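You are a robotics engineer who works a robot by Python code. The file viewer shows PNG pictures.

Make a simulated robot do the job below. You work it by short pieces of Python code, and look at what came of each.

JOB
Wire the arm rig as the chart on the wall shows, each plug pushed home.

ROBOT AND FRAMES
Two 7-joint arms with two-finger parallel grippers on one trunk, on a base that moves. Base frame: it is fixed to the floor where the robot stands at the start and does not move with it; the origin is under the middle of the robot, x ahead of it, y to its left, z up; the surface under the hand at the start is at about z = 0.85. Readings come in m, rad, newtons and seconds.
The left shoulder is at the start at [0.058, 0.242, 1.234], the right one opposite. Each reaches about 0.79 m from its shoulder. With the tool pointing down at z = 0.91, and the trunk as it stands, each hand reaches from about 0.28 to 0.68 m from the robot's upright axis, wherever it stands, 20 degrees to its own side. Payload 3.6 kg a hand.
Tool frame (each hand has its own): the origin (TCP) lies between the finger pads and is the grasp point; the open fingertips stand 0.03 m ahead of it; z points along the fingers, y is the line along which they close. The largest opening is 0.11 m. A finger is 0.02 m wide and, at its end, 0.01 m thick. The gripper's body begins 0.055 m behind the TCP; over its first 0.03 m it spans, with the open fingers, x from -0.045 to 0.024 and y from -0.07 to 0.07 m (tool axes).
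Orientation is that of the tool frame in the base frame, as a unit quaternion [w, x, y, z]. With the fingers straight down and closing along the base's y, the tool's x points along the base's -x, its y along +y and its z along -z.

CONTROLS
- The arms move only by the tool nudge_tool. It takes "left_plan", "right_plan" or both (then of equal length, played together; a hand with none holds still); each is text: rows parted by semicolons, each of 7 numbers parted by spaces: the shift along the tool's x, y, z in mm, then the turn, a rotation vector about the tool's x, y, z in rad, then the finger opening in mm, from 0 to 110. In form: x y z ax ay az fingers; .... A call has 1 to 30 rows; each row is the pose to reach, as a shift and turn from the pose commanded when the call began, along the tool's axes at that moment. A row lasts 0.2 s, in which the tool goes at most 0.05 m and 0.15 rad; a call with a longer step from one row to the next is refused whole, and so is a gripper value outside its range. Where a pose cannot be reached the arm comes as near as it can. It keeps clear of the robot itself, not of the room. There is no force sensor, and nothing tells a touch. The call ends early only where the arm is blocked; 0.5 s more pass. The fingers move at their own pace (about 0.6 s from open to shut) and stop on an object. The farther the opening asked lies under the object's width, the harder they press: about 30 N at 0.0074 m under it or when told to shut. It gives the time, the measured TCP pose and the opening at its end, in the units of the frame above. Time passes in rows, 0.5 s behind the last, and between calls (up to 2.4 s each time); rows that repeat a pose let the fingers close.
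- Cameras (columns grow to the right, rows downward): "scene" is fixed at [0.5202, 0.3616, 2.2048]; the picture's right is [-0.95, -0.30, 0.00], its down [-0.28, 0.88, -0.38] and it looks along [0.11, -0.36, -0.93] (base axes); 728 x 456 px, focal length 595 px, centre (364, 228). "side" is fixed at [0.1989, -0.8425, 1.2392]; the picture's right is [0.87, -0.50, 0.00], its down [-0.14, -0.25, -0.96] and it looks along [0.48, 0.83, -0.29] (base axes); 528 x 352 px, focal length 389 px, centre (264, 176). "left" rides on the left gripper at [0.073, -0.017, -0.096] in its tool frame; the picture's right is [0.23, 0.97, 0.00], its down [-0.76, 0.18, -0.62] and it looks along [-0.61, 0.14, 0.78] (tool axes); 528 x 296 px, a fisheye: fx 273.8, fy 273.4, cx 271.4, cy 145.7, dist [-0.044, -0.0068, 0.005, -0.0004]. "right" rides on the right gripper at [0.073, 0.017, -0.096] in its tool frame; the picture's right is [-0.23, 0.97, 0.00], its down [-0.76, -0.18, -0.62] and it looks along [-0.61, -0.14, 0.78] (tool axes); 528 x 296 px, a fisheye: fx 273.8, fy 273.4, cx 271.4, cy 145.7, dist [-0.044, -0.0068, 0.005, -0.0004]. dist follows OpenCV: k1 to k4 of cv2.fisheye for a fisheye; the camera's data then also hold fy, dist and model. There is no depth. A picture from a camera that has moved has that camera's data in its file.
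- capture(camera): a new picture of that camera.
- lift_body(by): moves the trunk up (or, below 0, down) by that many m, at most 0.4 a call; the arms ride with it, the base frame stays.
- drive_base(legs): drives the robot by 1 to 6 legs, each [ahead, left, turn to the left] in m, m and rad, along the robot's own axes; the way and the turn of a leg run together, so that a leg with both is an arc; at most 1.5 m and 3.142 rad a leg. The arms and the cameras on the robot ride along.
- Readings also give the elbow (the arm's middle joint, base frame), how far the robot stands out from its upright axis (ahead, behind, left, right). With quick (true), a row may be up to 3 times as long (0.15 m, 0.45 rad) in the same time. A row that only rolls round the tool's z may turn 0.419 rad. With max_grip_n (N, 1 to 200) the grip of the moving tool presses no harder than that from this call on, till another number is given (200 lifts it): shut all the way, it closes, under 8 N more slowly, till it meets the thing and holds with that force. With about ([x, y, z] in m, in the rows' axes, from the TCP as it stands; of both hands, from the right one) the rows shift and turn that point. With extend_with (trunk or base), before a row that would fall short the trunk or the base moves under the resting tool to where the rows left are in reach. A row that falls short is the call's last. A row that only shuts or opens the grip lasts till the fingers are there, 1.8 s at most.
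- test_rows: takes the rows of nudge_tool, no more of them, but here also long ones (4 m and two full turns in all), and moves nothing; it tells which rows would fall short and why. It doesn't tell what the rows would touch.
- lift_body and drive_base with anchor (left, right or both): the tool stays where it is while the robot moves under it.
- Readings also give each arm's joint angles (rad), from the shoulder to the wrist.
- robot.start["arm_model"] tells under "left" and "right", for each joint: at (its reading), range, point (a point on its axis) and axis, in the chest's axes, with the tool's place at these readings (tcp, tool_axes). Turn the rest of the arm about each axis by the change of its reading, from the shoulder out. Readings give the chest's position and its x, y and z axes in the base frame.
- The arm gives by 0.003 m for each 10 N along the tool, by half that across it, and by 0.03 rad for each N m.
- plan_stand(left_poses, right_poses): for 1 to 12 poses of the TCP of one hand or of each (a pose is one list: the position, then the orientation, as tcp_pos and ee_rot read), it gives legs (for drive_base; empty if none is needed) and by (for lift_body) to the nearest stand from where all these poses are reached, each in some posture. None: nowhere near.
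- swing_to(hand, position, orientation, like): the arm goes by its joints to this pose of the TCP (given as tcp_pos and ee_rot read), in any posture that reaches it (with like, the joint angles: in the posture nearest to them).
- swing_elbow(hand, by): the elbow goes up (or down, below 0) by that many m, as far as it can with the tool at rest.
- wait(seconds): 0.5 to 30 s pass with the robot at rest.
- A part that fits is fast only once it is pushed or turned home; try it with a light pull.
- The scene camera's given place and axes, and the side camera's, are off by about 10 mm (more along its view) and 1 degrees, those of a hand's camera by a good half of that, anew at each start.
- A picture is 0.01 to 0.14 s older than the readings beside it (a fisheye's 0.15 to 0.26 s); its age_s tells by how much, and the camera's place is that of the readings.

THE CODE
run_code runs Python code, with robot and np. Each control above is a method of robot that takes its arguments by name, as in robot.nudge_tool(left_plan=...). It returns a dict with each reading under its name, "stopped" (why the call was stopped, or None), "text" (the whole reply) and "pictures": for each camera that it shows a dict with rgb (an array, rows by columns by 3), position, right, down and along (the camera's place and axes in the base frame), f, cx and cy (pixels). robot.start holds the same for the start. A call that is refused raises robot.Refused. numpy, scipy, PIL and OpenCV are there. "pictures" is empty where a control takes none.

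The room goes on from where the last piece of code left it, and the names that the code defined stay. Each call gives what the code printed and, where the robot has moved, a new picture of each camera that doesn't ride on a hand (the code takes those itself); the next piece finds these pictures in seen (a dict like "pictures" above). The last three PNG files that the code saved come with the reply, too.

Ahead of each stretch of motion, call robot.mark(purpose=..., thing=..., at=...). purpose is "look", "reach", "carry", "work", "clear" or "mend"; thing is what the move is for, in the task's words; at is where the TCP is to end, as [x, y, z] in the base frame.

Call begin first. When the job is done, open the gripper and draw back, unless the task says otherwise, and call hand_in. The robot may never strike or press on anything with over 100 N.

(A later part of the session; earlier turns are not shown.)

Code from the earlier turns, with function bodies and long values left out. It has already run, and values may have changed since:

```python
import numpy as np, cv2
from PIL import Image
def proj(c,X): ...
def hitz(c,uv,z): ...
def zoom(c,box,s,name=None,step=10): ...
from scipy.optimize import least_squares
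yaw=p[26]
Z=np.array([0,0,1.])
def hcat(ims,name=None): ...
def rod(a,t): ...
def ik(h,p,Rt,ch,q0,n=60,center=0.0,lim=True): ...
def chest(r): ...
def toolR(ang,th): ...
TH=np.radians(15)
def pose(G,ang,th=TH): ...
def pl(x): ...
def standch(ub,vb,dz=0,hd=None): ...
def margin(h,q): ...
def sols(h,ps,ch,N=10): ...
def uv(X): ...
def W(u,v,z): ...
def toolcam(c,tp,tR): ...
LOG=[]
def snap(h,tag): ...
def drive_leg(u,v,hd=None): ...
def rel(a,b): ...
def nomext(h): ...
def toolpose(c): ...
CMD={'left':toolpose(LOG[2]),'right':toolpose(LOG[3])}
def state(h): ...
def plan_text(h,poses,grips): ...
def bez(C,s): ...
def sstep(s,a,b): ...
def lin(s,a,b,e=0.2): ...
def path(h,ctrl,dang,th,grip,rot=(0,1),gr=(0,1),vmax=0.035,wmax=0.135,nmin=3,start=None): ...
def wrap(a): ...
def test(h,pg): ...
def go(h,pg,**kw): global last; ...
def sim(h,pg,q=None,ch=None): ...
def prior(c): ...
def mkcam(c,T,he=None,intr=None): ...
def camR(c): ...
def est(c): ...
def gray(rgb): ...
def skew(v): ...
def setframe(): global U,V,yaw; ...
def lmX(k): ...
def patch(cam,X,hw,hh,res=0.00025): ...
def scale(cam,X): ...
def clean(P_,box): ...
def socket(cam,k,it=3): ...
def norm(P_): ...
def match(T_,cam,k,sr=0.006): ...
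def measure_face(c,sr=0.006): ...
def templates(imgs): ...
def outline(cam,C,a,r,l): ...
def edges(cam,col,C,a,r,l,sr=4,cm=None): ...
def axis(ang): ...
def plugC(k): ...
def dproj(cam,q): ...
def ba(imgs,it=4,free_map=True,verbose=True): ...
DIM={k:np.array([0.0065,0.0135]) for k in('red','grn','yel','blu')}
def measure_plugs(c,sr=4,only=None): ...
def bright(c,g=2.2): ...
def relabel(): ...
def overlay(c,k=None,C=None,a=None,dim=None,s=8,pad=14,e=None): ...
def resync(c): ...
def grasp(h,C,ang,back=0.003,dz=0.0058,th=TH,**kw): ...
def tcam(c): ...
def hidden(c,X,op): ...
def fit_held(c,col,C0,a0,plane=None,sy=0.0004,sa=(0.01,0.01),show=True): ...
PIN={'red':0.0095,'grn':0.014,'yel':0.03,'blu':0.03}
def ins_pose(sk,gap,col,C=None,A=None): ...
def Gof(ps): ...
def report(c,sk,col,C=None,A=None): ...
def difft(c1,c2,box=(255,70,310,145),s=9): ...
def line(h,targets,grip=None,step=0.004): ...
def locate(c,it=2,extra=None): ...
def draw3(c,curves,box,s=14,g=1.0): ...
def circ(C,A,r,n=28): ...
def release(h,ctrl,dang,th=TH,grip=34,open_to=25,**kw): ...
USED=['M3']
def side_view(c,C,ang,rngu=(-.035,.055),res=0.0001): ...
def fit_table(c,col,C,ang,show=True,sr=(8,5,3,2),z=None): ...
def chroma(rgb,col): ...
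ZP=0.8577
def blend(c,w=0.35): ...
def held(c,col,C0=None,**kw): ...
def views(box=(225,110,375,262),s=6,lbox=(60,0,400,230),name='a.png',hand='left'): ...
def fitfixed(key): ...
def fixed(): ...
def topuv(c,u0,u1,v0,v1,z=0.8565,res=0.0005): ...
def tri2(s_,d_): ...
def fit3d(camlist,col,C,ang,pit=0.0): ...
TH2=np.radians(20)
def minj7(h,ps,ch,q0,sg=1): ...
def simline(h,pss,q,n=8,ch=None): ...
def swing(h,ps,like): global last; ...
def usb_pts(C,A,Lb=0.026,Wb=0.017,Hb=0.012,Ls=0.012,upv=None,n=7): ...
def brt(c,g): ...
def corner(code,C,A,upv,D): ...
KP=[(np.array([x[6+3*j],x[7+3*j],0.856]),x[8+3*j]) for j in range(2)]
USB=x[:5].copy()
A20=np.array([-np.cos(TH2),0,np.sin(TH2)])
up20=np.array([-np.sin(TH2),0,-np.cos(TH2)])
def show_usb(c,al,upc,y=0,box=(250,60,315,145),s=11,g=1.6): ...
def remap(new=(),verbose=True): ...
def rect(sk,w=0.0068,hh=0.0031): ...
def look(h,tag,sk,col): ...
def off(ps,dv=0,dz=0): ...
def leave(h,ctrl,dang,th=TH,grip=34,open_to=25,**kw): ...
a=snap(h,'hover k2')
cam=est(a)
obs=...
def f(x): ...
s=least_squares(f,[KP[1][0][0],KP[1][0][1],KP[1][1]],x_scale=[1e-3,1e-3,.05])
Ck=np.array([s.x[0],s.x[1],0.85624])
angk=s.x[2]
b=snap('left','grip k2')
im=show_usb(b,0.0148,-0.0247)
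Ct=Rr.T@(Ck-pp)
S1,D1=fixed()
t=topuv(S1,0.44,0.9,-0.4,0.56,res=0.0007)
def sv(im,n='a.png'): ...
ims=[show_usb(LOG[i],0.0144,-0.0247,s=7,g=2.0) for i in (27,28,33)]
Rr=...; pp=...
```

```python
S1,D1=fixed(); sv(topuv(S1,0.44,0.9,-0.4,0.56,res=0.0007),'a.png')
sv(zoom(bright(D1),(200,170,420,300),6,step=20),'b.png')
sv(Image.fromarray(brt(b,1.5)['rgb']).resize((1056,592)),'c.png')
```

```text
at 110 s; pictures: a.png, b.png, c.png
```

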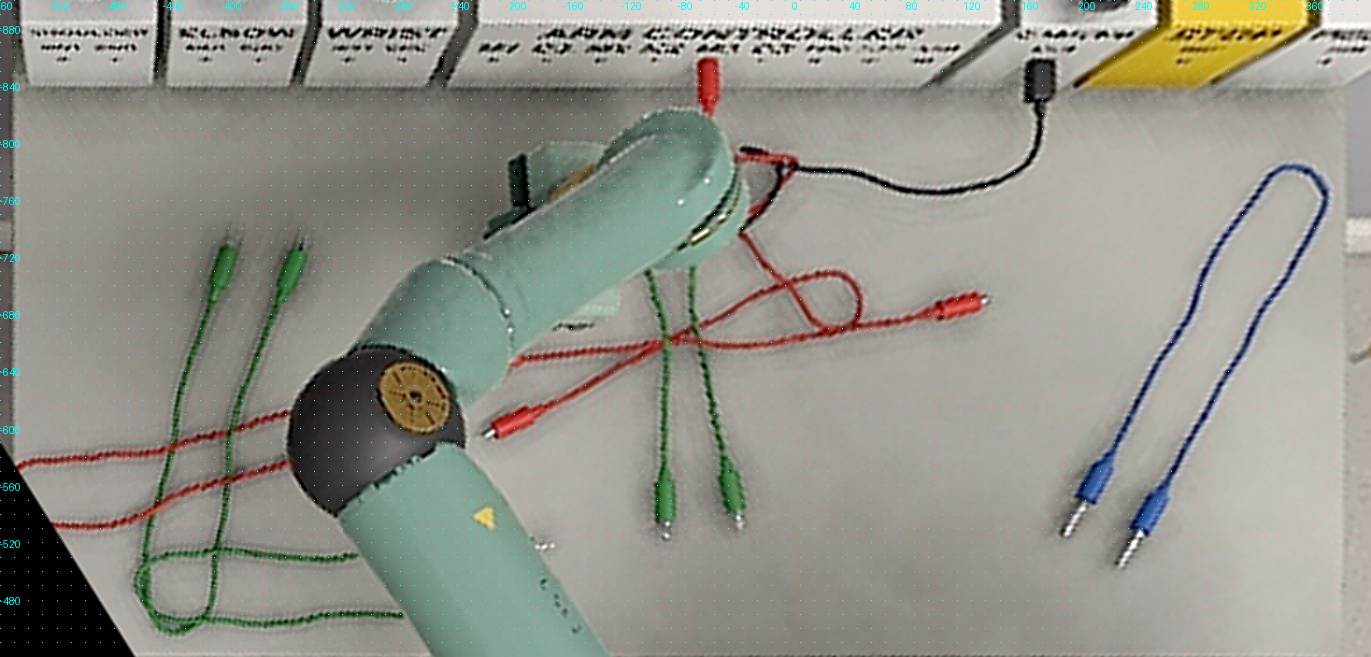

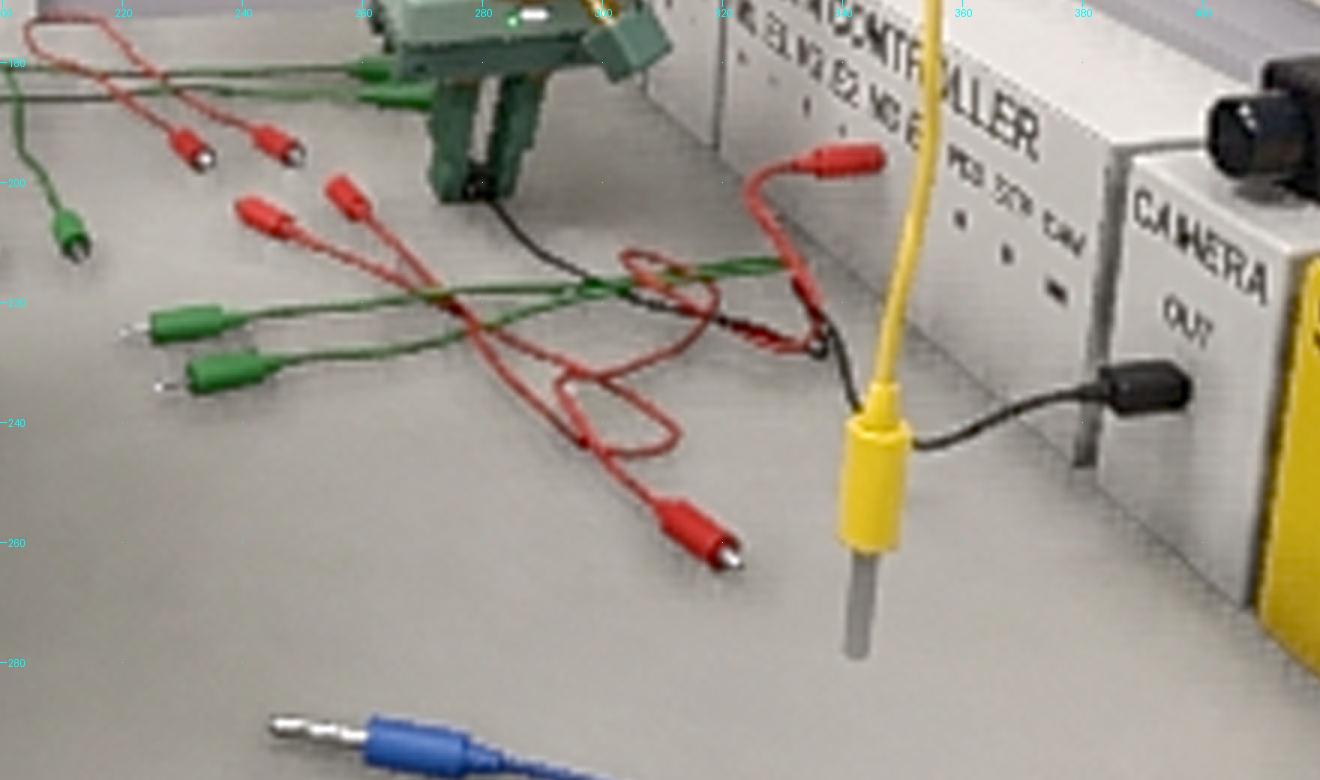

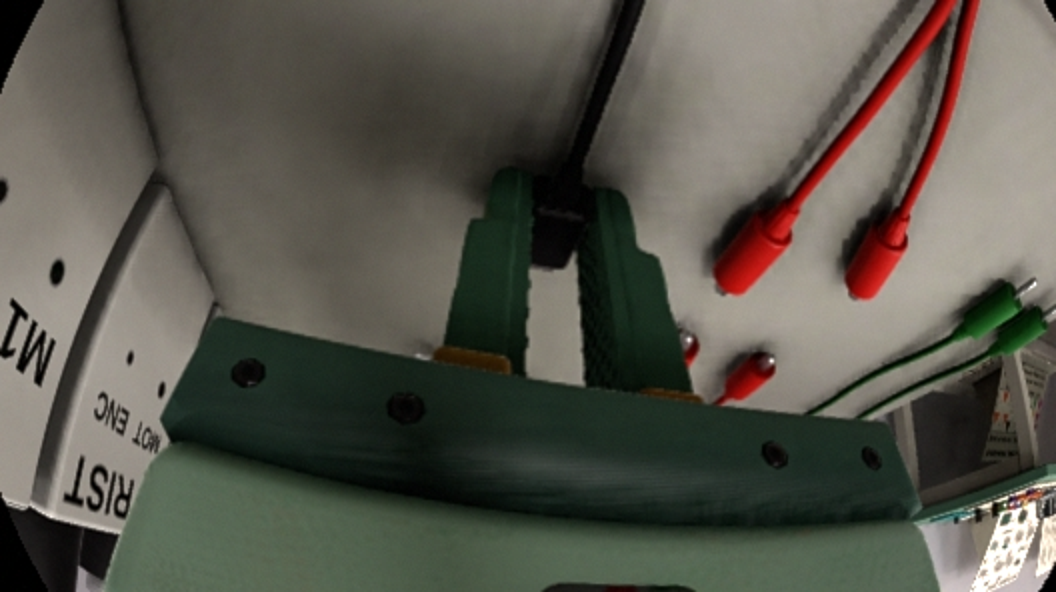

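```python
HA=A20; HC=A20*0.0140+up20*-0.0247   # DIM half-length 13.3 used by ins_pose
ps=ins_pose('CAM',0.009+0.007,'blk'); G1=Gof(ps); G0,a0,t0=state('left')
print(uv(G1))
pg=path('left',[G0+Z*0.10,W(0.72,0.10,0.965),W(0.735,-0.062,0.93),G1],wrap(yaw-a0),TH2,0,rot=(0.15,0.85),vmax=0.03)
print(len(pg[0])); test('left',pg)
robot.mark(purpose='carry',thing='black lead plug to CAM',at=[float(x) for x in ps[0]])
go('left',pg)
c=look('left','pre CAM','CAM','blk')
sv(hcat([show_usb(LOG[28],0.0148,-0.0247,s=7,g=2.0),show_usb(c,0.0142,-0.0247,s=7,g=2.0)]),'a.png')
sv(Image.fromarray(brt(c,1.3)['rgb']).resize((1056,592)),'b.png')
```

```text
[ 0.8057 -0.0621  0.9091]
19
19 rows: every row is in reach
t 113.7 stopped None err uvz mm [ 0.1 -1.6 -1.5] grip 0.0158 q [1.667, 0.094, -1.962, 1.297, -2.196, 1.272, -2.155]
located on ['M1', 'E1', 'M2', 'lM2', 'E2', 'lE2', 'E3', 'PED', 'STOP', 't4', 't5'] max res 0.17 shift [-1.1  0.7  0.3]
shoulder-socket uvz mm [-16.84  -0.72  -0.64] tip [-7.84 -0.74 -0.6 ] axis [ 1.    -0.003  0.005] | vs cmd [-1.  -0.6 -0.8]
at 114 s; pictures: scene, side, a.png, b.png
```

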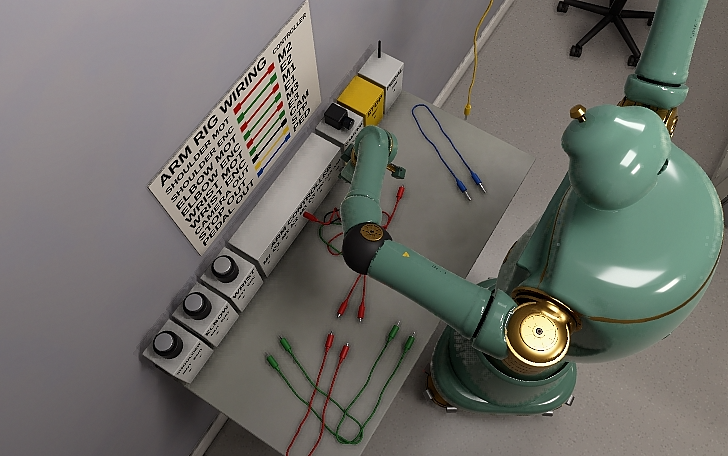

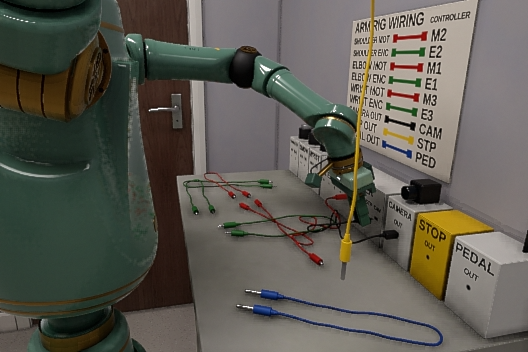

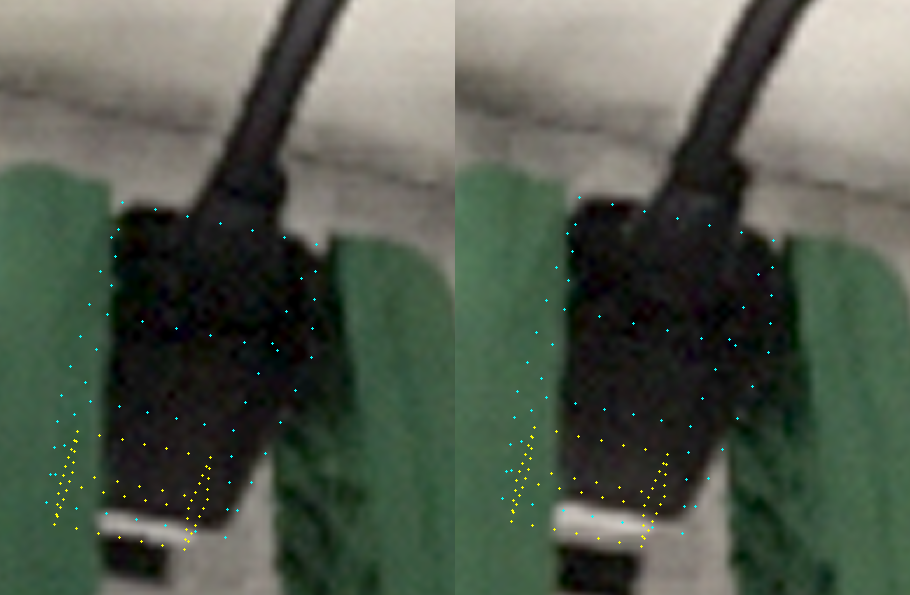

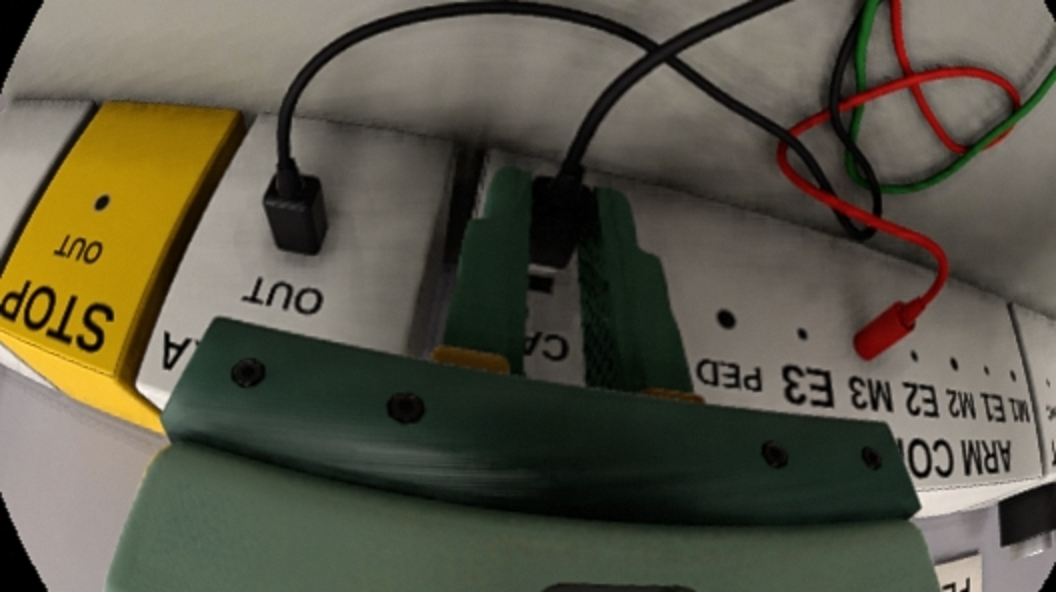

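```python
bx=(258,80,304,146)
ims=[zoom(brt(LOG[i],g),bx,8,step=5) for i,g in ((27,1.8),(28,1.8),(33,1.8),(len(LOG)-1,1.8))]
sv(hcat(ims),'a.png')
for i in (27,28,33,len(LOG)-1):
    g_=LOG[i]['rgb'].astype(float).mean(2)
    print(LOG[i]['tag'],g_[126:145,267:271].mean(1).round(0))
    print('   rear',g_[82:96,267:271].mean(1).round(0))
```

```text
grasp k1 [ 8.  8.  8.  9.  9.  8.  8. 17. 33. 52. 80. 88. 90. 90. 89. 90. 89. 91. 91.]
   rear [12. 11.  9.  8.  8.  8.  6.  3.  1.  1.  3.  3.  2.  1.]
pre CAMERA [ 4.  4.  4.  4.  4.  4.  4. 21. 42. 53. 24.  4.  1.  2.  2.  3.  9. 24. 33.]
   rear [34. 36. 36. 38. 40. 40. 33. 17.  4.  1.  1.  2.  1.  1.]
grip k2 [ 7.  6.  7.  7.  6.  9. 20. 38. 60. 80. 84. 83. 83. 83. 84. 85. 85. 86. 86.]
   rear [11. 10.  9.  9.  8.  5.  1.  1.  1.  1.  1.  1.  1.  1.]
pre CAM [ 6.  6.  7.  7.  5. 12. 35. 59. 64. 49. 43. 25.  8.  1.  2.  2.  2.  1.  3.]
   rear [38. 39. 40. 43. 43. 34. 17.  6.  3.  2.  3.  2.  1.  2.]
at 114 s; pictures: a.png
```

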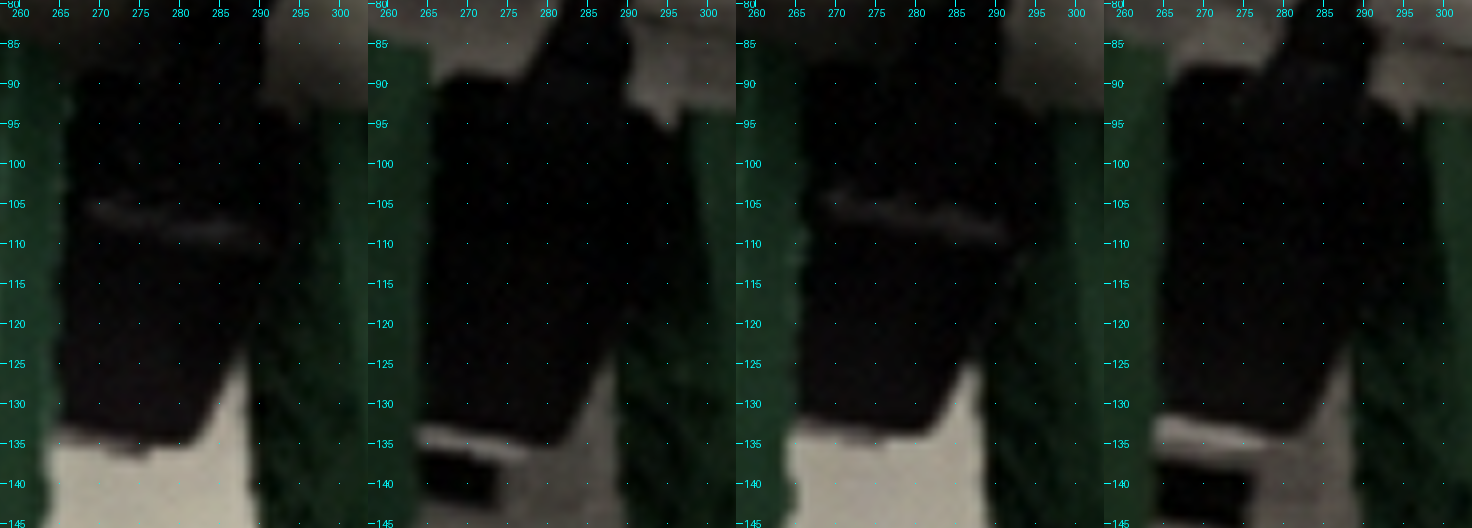

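```python
robot.mark(purpose='work',thing='black lead plug into CAM',at=[float(x) for x in ins_pose('CAM',0,'blk')[0]])
resync(c)
go('left',line('left',[ins_pose('CAM',0.0115,'blk'),ins_pose('CAM',0.004,'blk')],step=0.003))
c=look('left','in CAM','CAM','blk')
sv(hcat([zoom(brt(LOG[29],1.3),(240,70,330,170),6),zoom(brt(c,1.3),(240,70,330,170),6)]),'a.png')
```

```text
t 115.2 stopped None err uvz mm [-1.9 -0.2  0.5] grip 0.0158 q [1.66, 0.075, -1.957, 1.227, -2.164, 1.272, -2.213]
located on ['M1', 'E1', 'M2', 'E2', 'lE2', 'lM3', 'E3', 'lE3', 'PED', 'lPED', 'lCAMERA', 'STOP', 't4'] max res 0.23 shift [-0.2 -0.7 -0.9]
shoulder-socket uvz mm [-5.45 -0.15  0.39] tip [ 3.55 -0.16  0.37] axis [ 1.    -0.001 -0.002] | vs cmd [-1.4 -0.2  0.5]
at 115 s; pictures: scene, side, a.png
```

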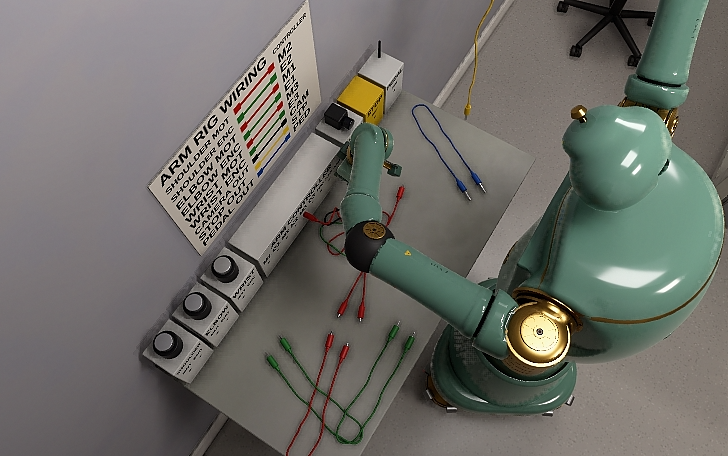

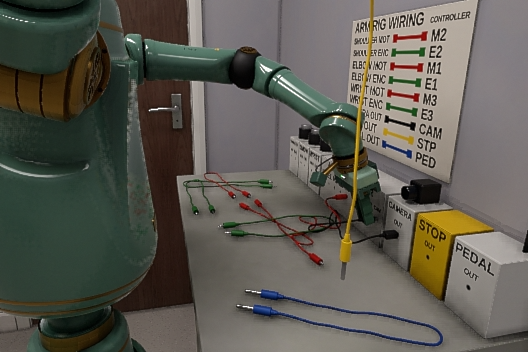

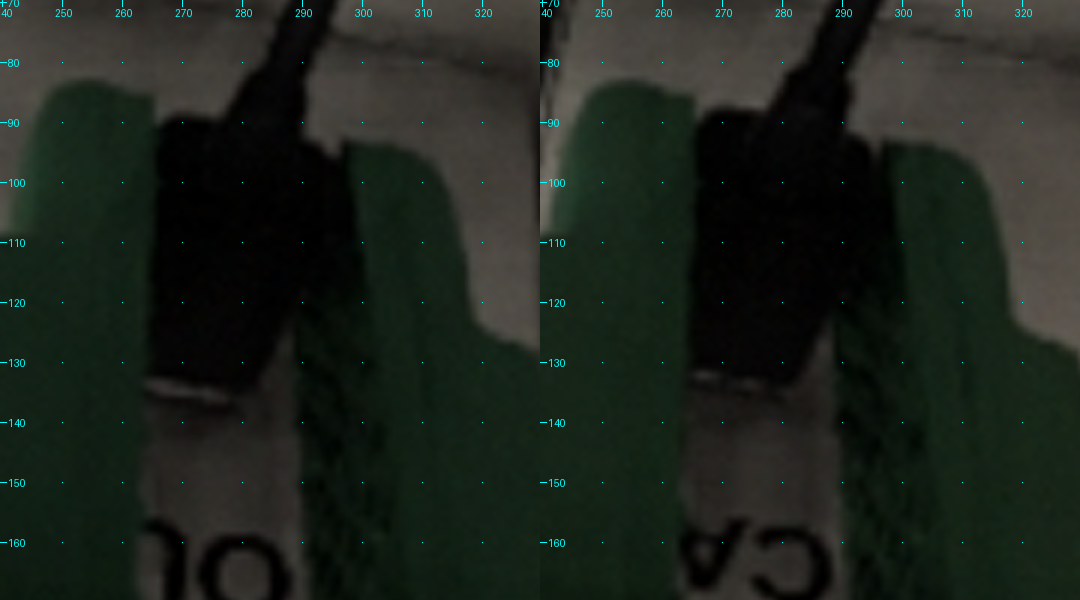

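```python
go('left',line('left',[ins_pose('CAM',-0.0055,'blk')],step=0.003))
c=look('left','home CAM','CAM','blk')
sv(hcat([zoom(brt(LOG[30],2.2),(240,70,330,170),6),zoom(brt(c,2.2),(240,70,330,170),6)]),'a.png')
```

```text
t 116.3 stopped None err uvz mm [-5.8 -1.2  0.5] grip 0.0158 q [1.653, 0.061, -1.951, 1.178, -2.138, 1.271, -2.257]
located on ['M1', 'E1', 'M2', 'E2', 'lE2', 'lM3', 'E3', 'lE3', 'PED', 'lPED', 'STOP', 't4'] max res 0.24 shift [ 0.5  0.7 -0.4]
shoulder-socket uvz mm [ 0.26 -0.06  0.36] tip [ 9.26 -0.07  0.27] axis [ 1.    -0.002 -0.01 ] | vs cmd [-5.  -0.1  0.6]
at 116 s; pictures: scene, side, a.png
```

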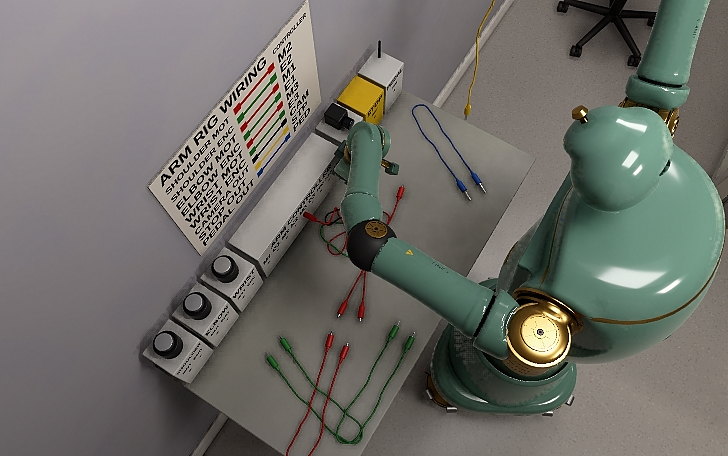

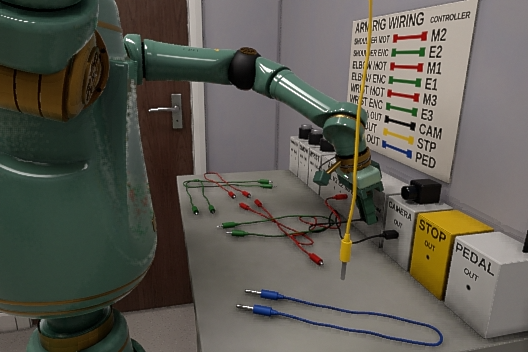

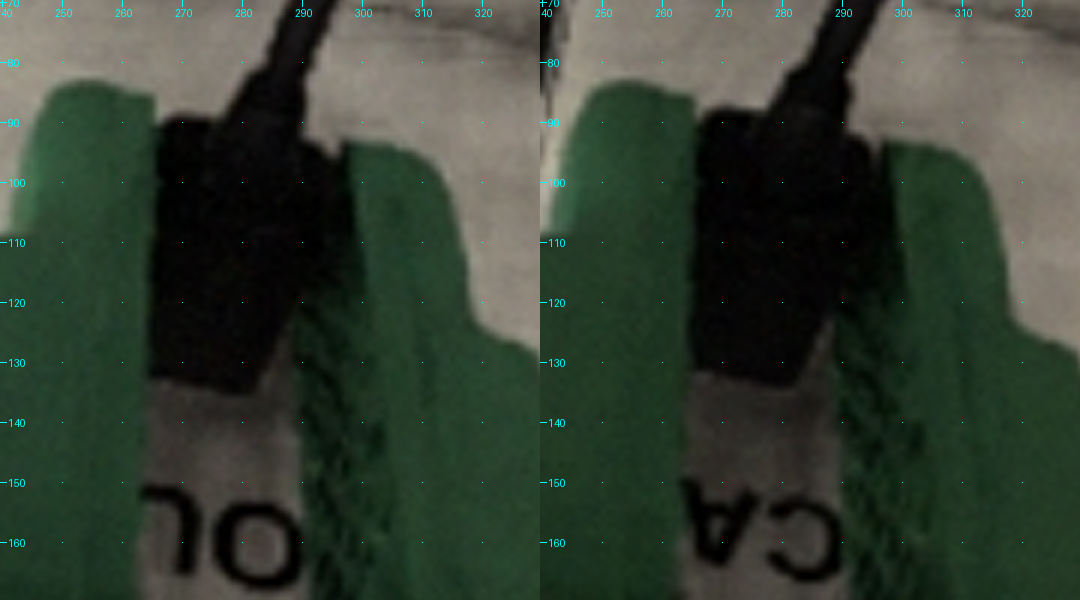

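```python
go('left',line('left',[ins_pose('CAM',0.0010,'blk')],step=0.0035))
c=look('left','pull CAM','CAM','blk')
sv(Image.fromarray(brt(c,1.3)['rgb']).resize((1056,592)),'b.png')
S1,D1=fixed(); sv(topuv(S1,0.44,0.9,-0.3,0.35,res=0.0005),'a.png')
sv(zoom(bright(D1),(200,170,420,300),6,step=20),'c.png')
```

```text
t 116.9 stopped None err uvz mm [ 0.5 -1.2  0.2] grip 0.0158 q [1.658, 0.07, -1.955, 1.206, -2.157, 1.265, -2.227]
located on ['M1', 'E1', 'M2', 'E2', 'lE2', 'lM3', 'E3', 'lE3', 'PED', 'lPED', 'STOP', 't4'] max res 0.16 shift [ 0.1  0.6 -0.3]
shoulder-socket uvz mm [ 0.39 -0.13  0.31] tip [ 9.39 -0.15  0.31] axis [ 1.    -0.002  0.   ] | vs cmd [ 1.4 -0.2  0.3]
at 117 s; pictures: scene, side, b.png, a.png, c.png
```

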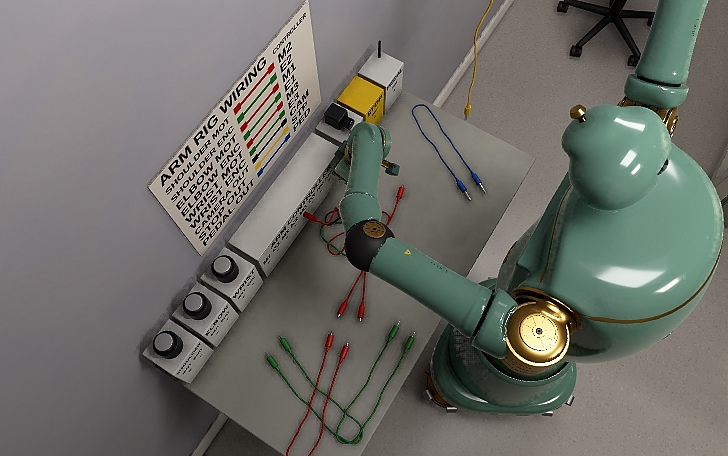

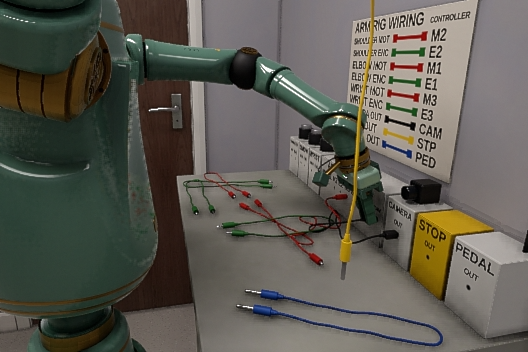

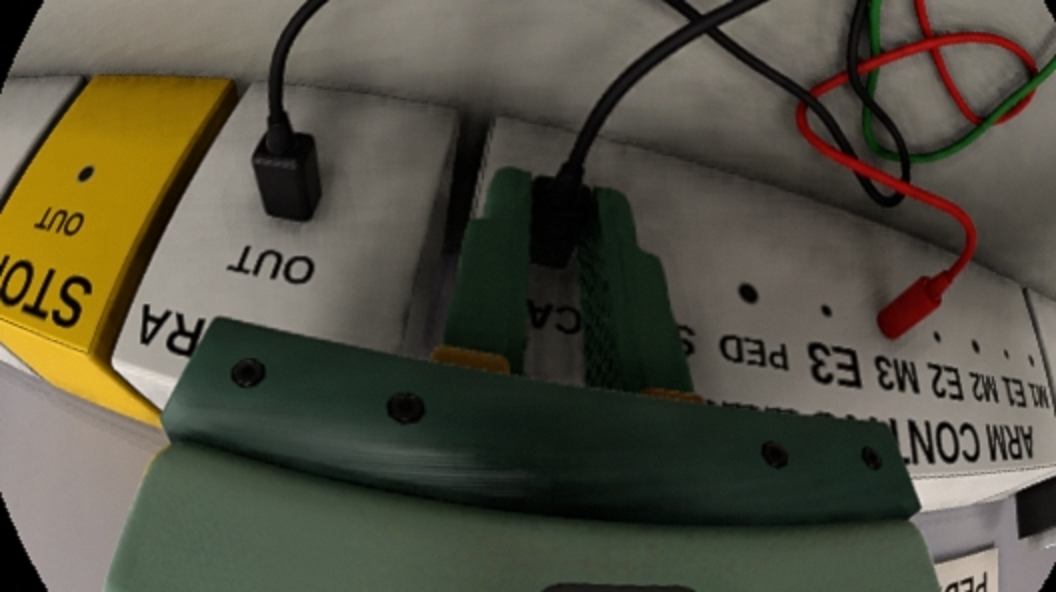

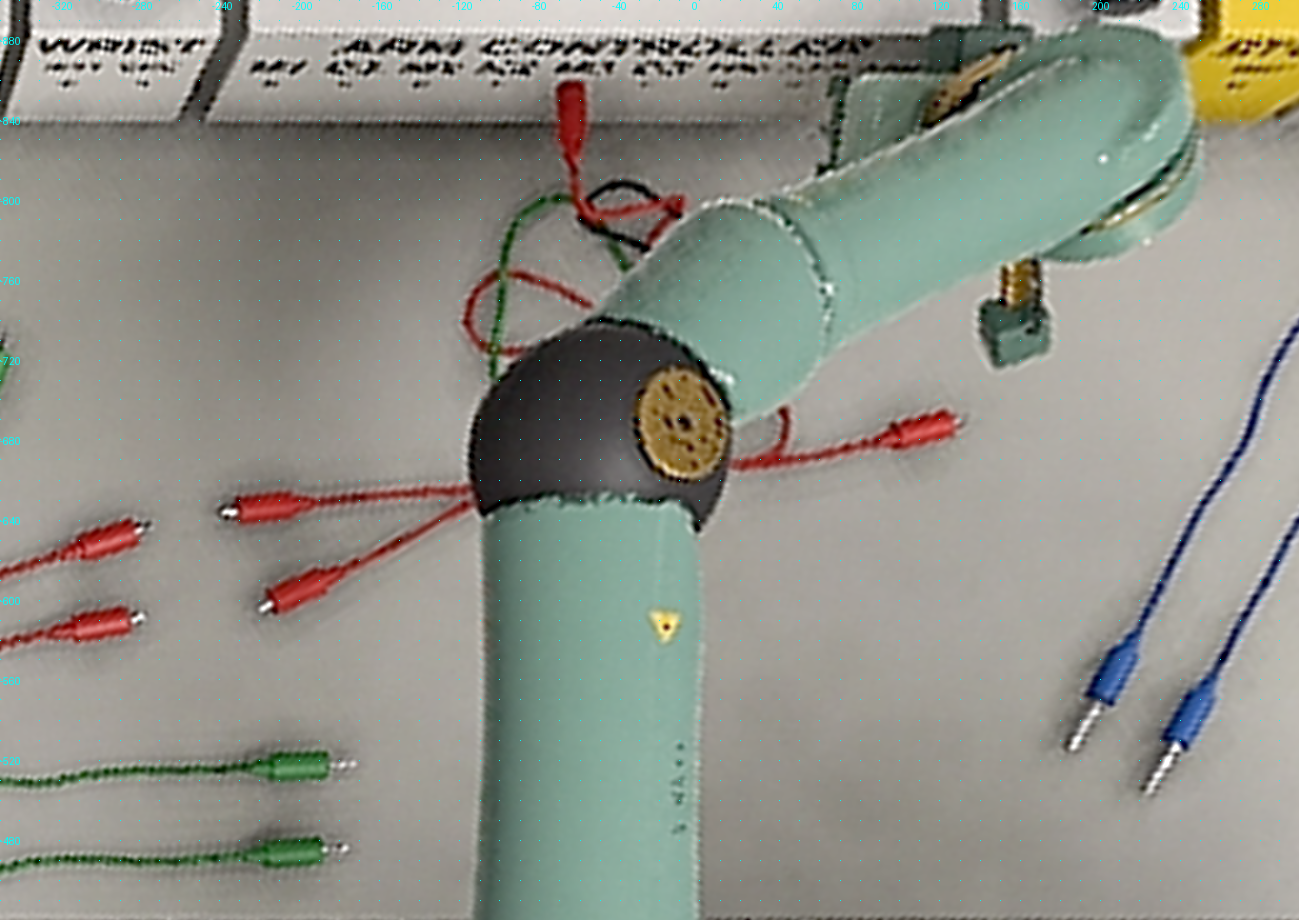

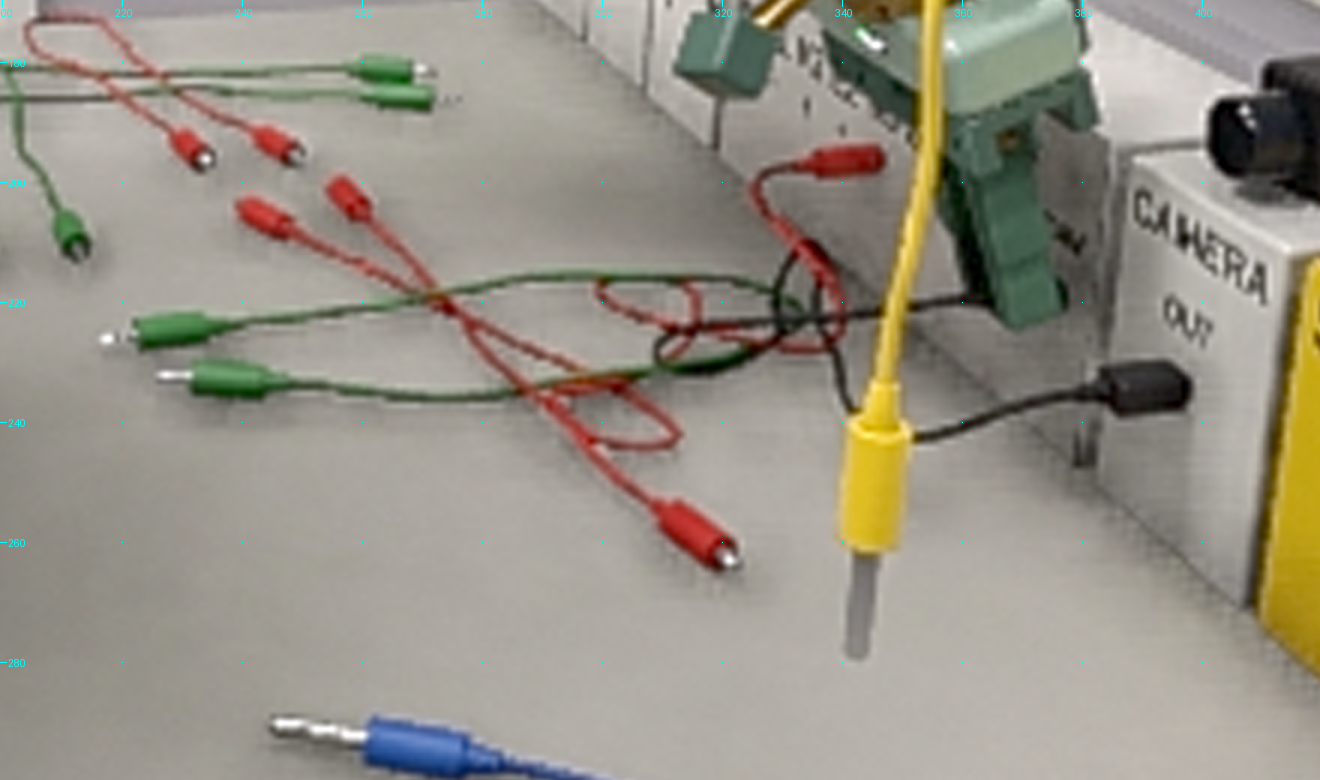

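```python
USED.append('CAM')
Gw=W(0.685,0.02,0.985)
pg=leave('left',[W(0.74,-0.04,1.0),Gw],np.radians(75),TH,34,rot=(0.3,1.0))
print(len(pg[0])); test('left',pg)
robot.mark(purpose='clear',thing='black lead plug at CAM',at=[float(x) for x in pg[0][-1][0]])
go('left',pg)
c=snap('left','way g'); c['used']=list(USED)
try: locate(c)
except Exception as e: print(e); blend(c)
sv(Image.fromarray(brt(c,1.3)['rgb']).resize((1584,888),Image.BICUBIC),'b.png')
```

```text
16
16 rows: every row is in reach
t 120.8 stopped None err uvz mm [ 2.1 -0.8  0.5] grip 0.0342 q [1.799, 0.291, -1.85, 1.716, -2.199, 1.885, -1.026]
located on ['E1', 'M2', 'E2', 'lM3', 'E3', 'lE3', 'PED', 'lPED', 't0', 't1', 't2', 't3'] max res 0.20 shift [ 0.  -0.7  0.5]
at 121 s; pictures: scene, side, b.png
```

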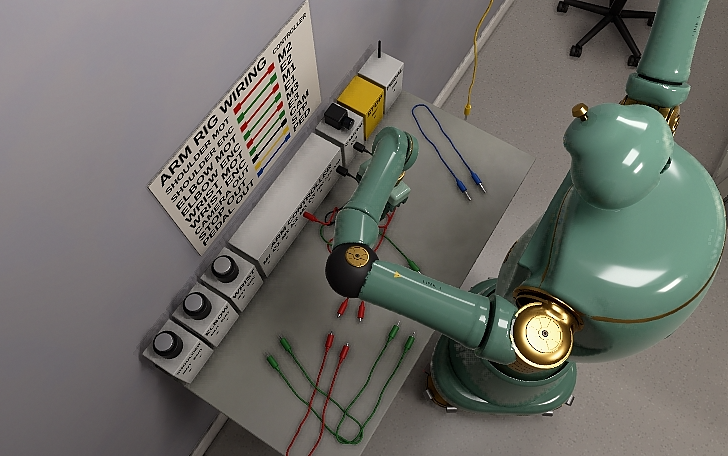

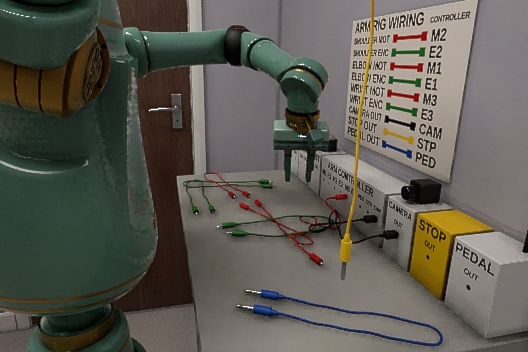

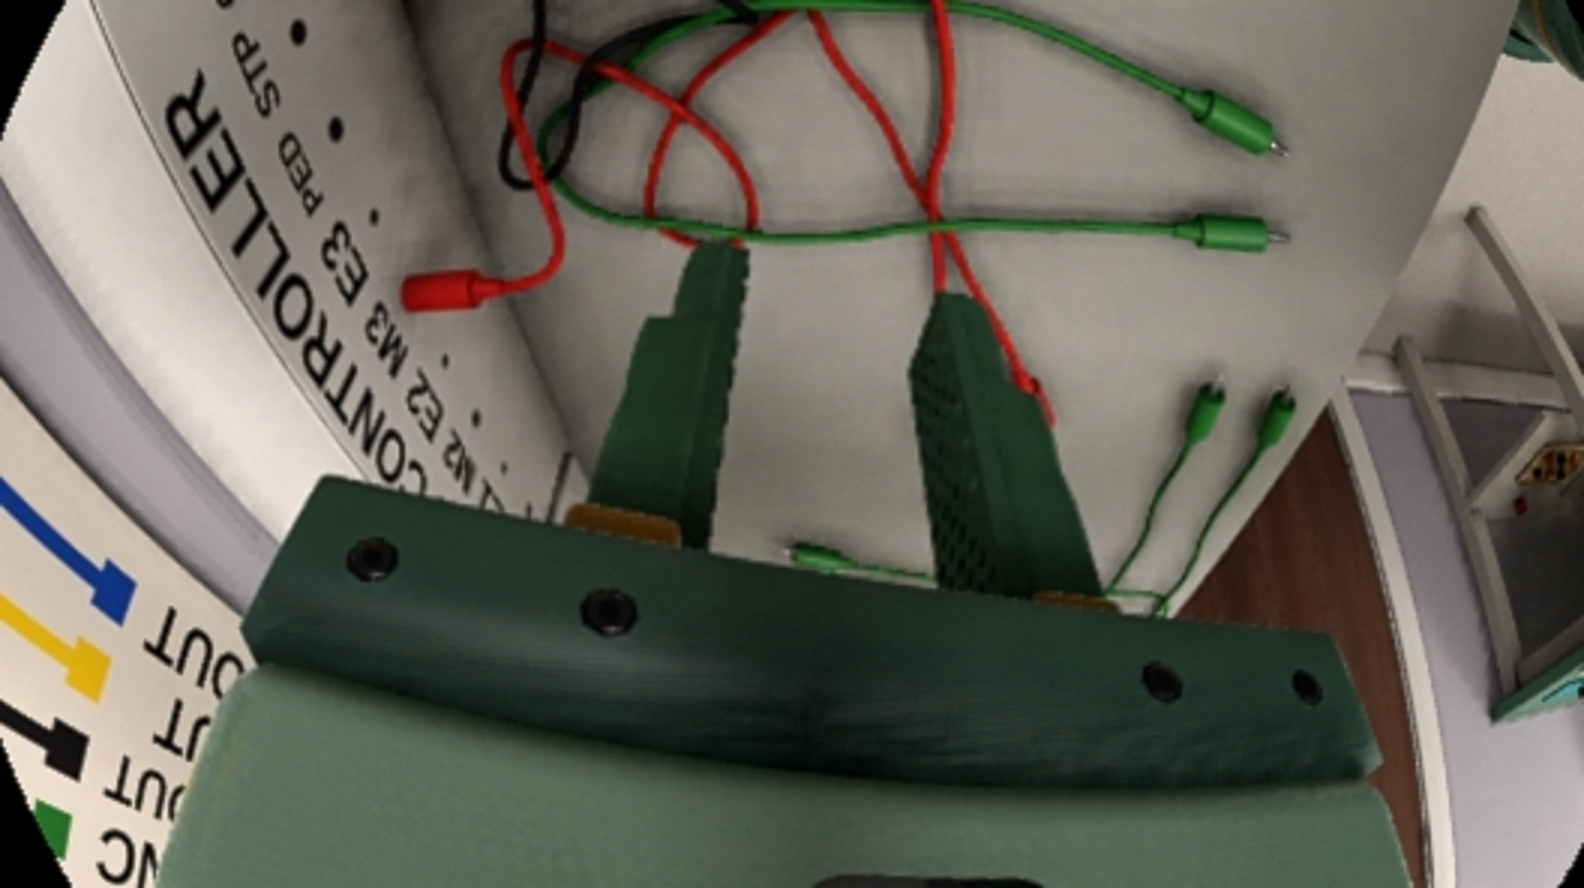

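```python
sv(zoom(brt(c,2.0),(150,0,340,95),8,step=20),'a.png')
S1,D1=fixed()
sv(zoom(bright(D1),(270,195,380,265),12,step=20),'b.png')
sv(zoom(brt(LOG[-5],2.0),(370,0,528,135),8,step=20),'c.png'); print(LOG[-5]['tag'])
```

```text
pre CAM
at 121 s; pictures: a.png, b.png, c.png
```

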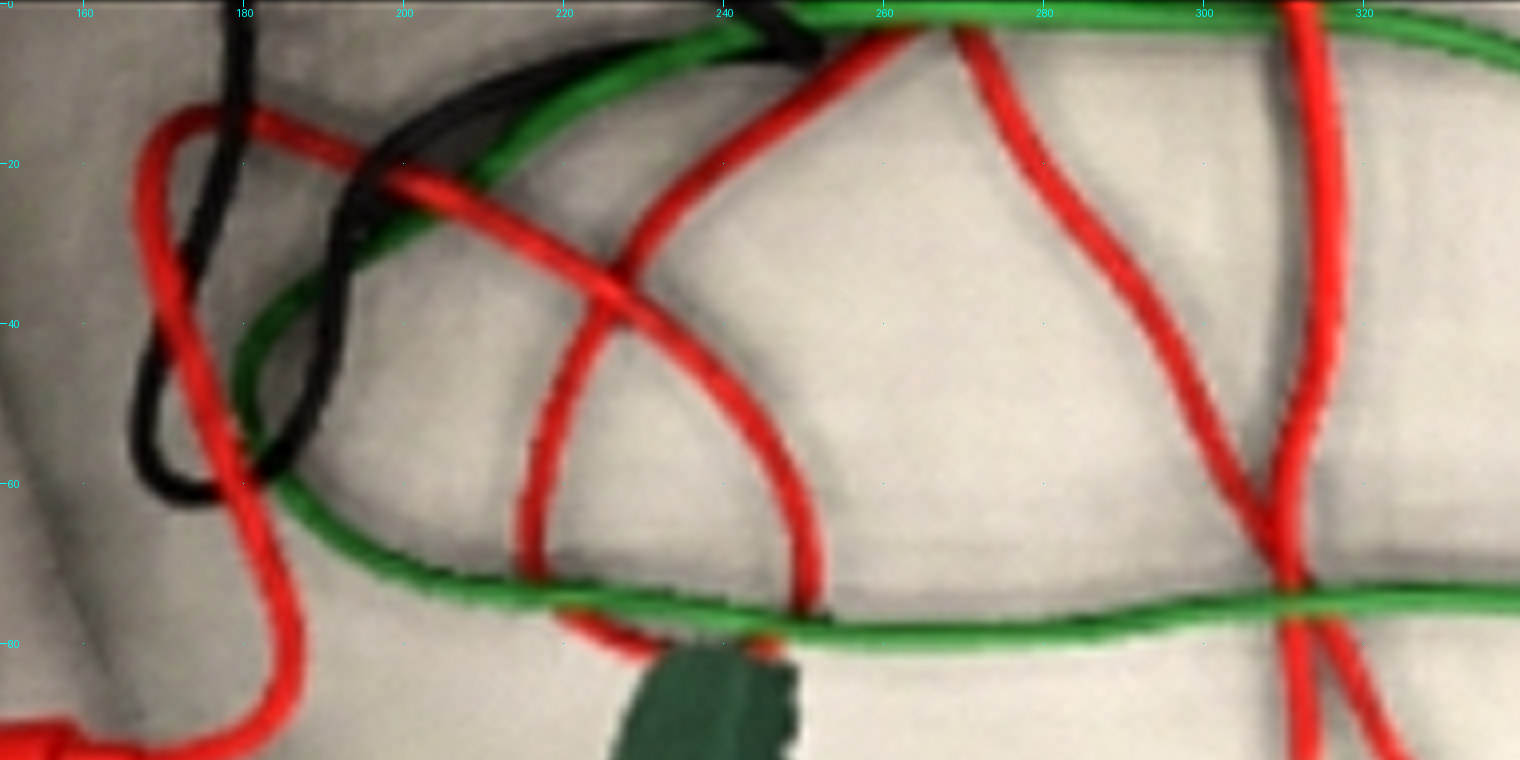

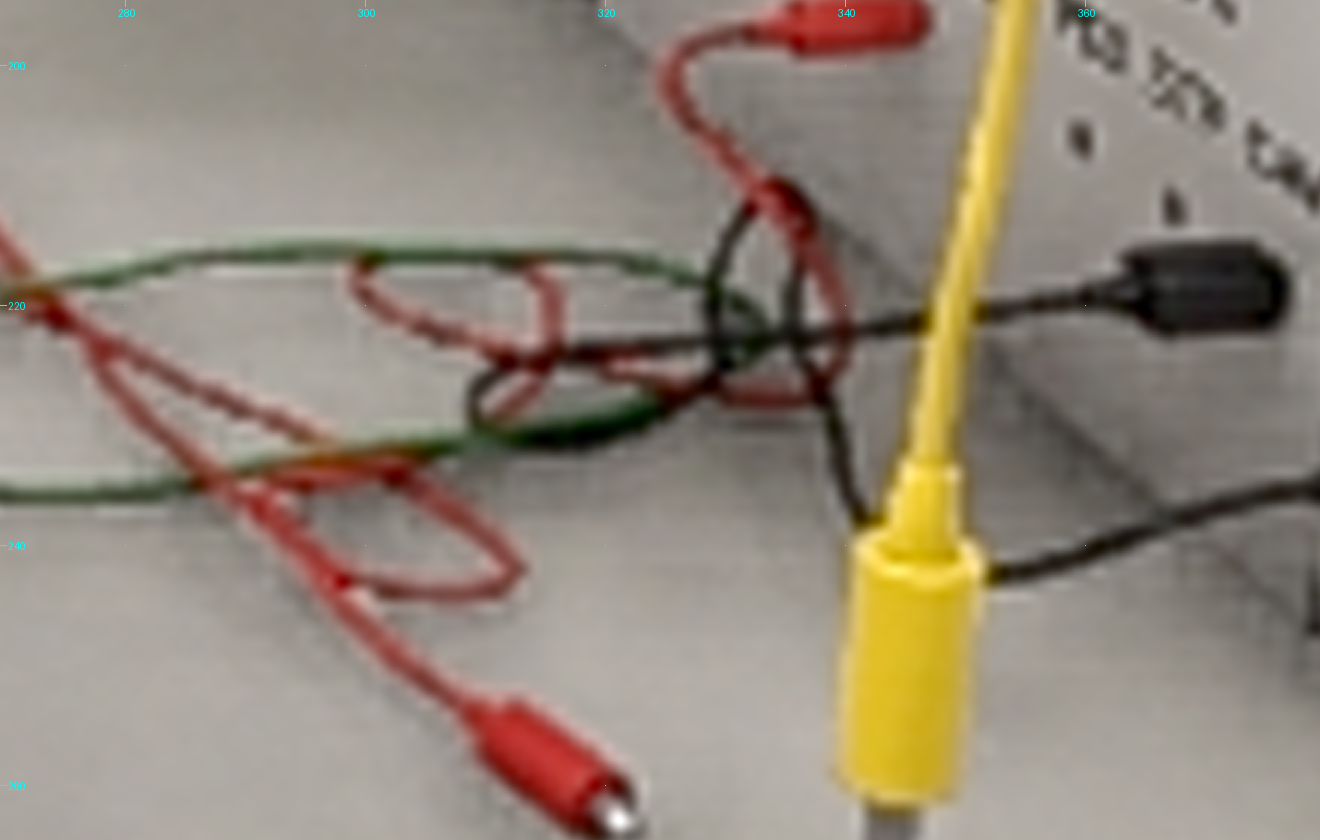

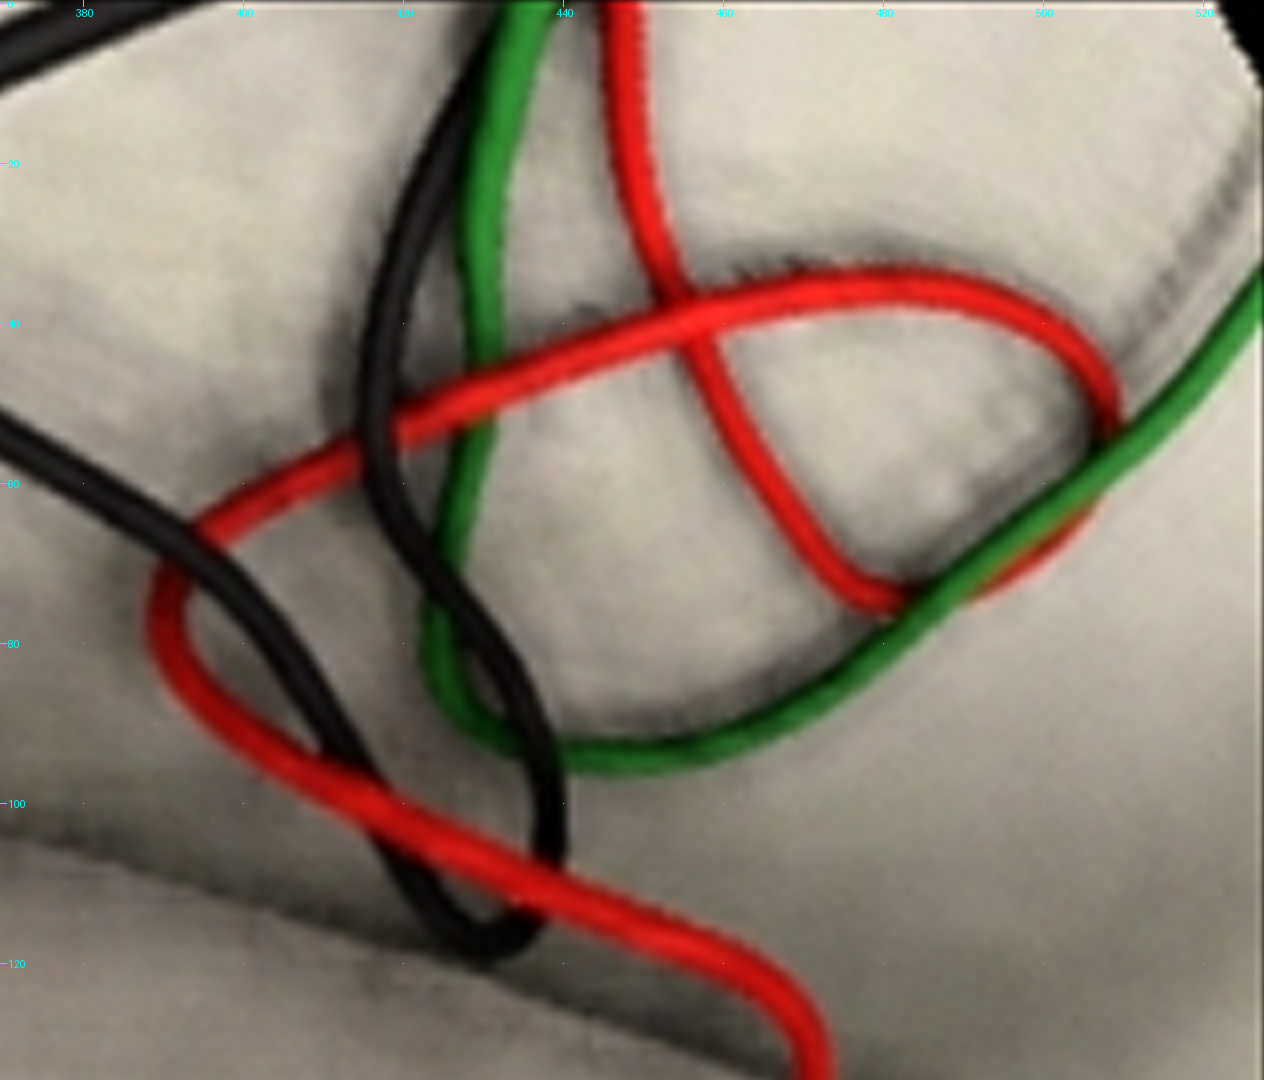

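```python
cam=est(c)
p_r=hitz(cam,(1200/3,233/3),ZP); p_f=hitz(cam,(1266/3,235/3),ZP)
print(uv(p_r),uv(p_f))
Cg=(p_r+p_f)/2; d_=p_f-p_r; angg=np.arctan2(d_[1],d_[0])
Cg,angg,im=fit_table(c,'grn',Cg,angg,z=ZP); sv(im,'a.png')
resync(c); G0,a0,t0=state('left')
Gh=np.array([Cg[0],Cg[1],0.891])-axis(angg)*0.003
dang=(angg-a0)%(2*np.pi); print(np.degrees(dang))
pg=path('left',[(G0+Gh)/2+Z*0.04,Gh+Z*0.04,Gh],dang,TH,34,rot=(0,0.9))
print(len(pg[0])); test('left',pg); print(sim('left',pg))
```

```text
[0.5543 0.092  0.8577] [0.5253 0.0889 0.8577]
plug uv [0.5417 0.0897 0.8577] heading -176.9 moved [ 1.9 -0.8  0. ] n 36 rms 0.22
108.11852625436295
17
17 rows: every row is in reach
sim end q [ 1.2   0.76 -1.49  2.1  -2.36  1.92  0.77] min margin 0.40 err 0.0000 elbow [0.51 0.37 1.13]
[ 1.1979  0.7599 -1.4926  2.1012 -2.3575  1.9165  0.766 ]
at 121 s; pictures: scene, side, a.png
```

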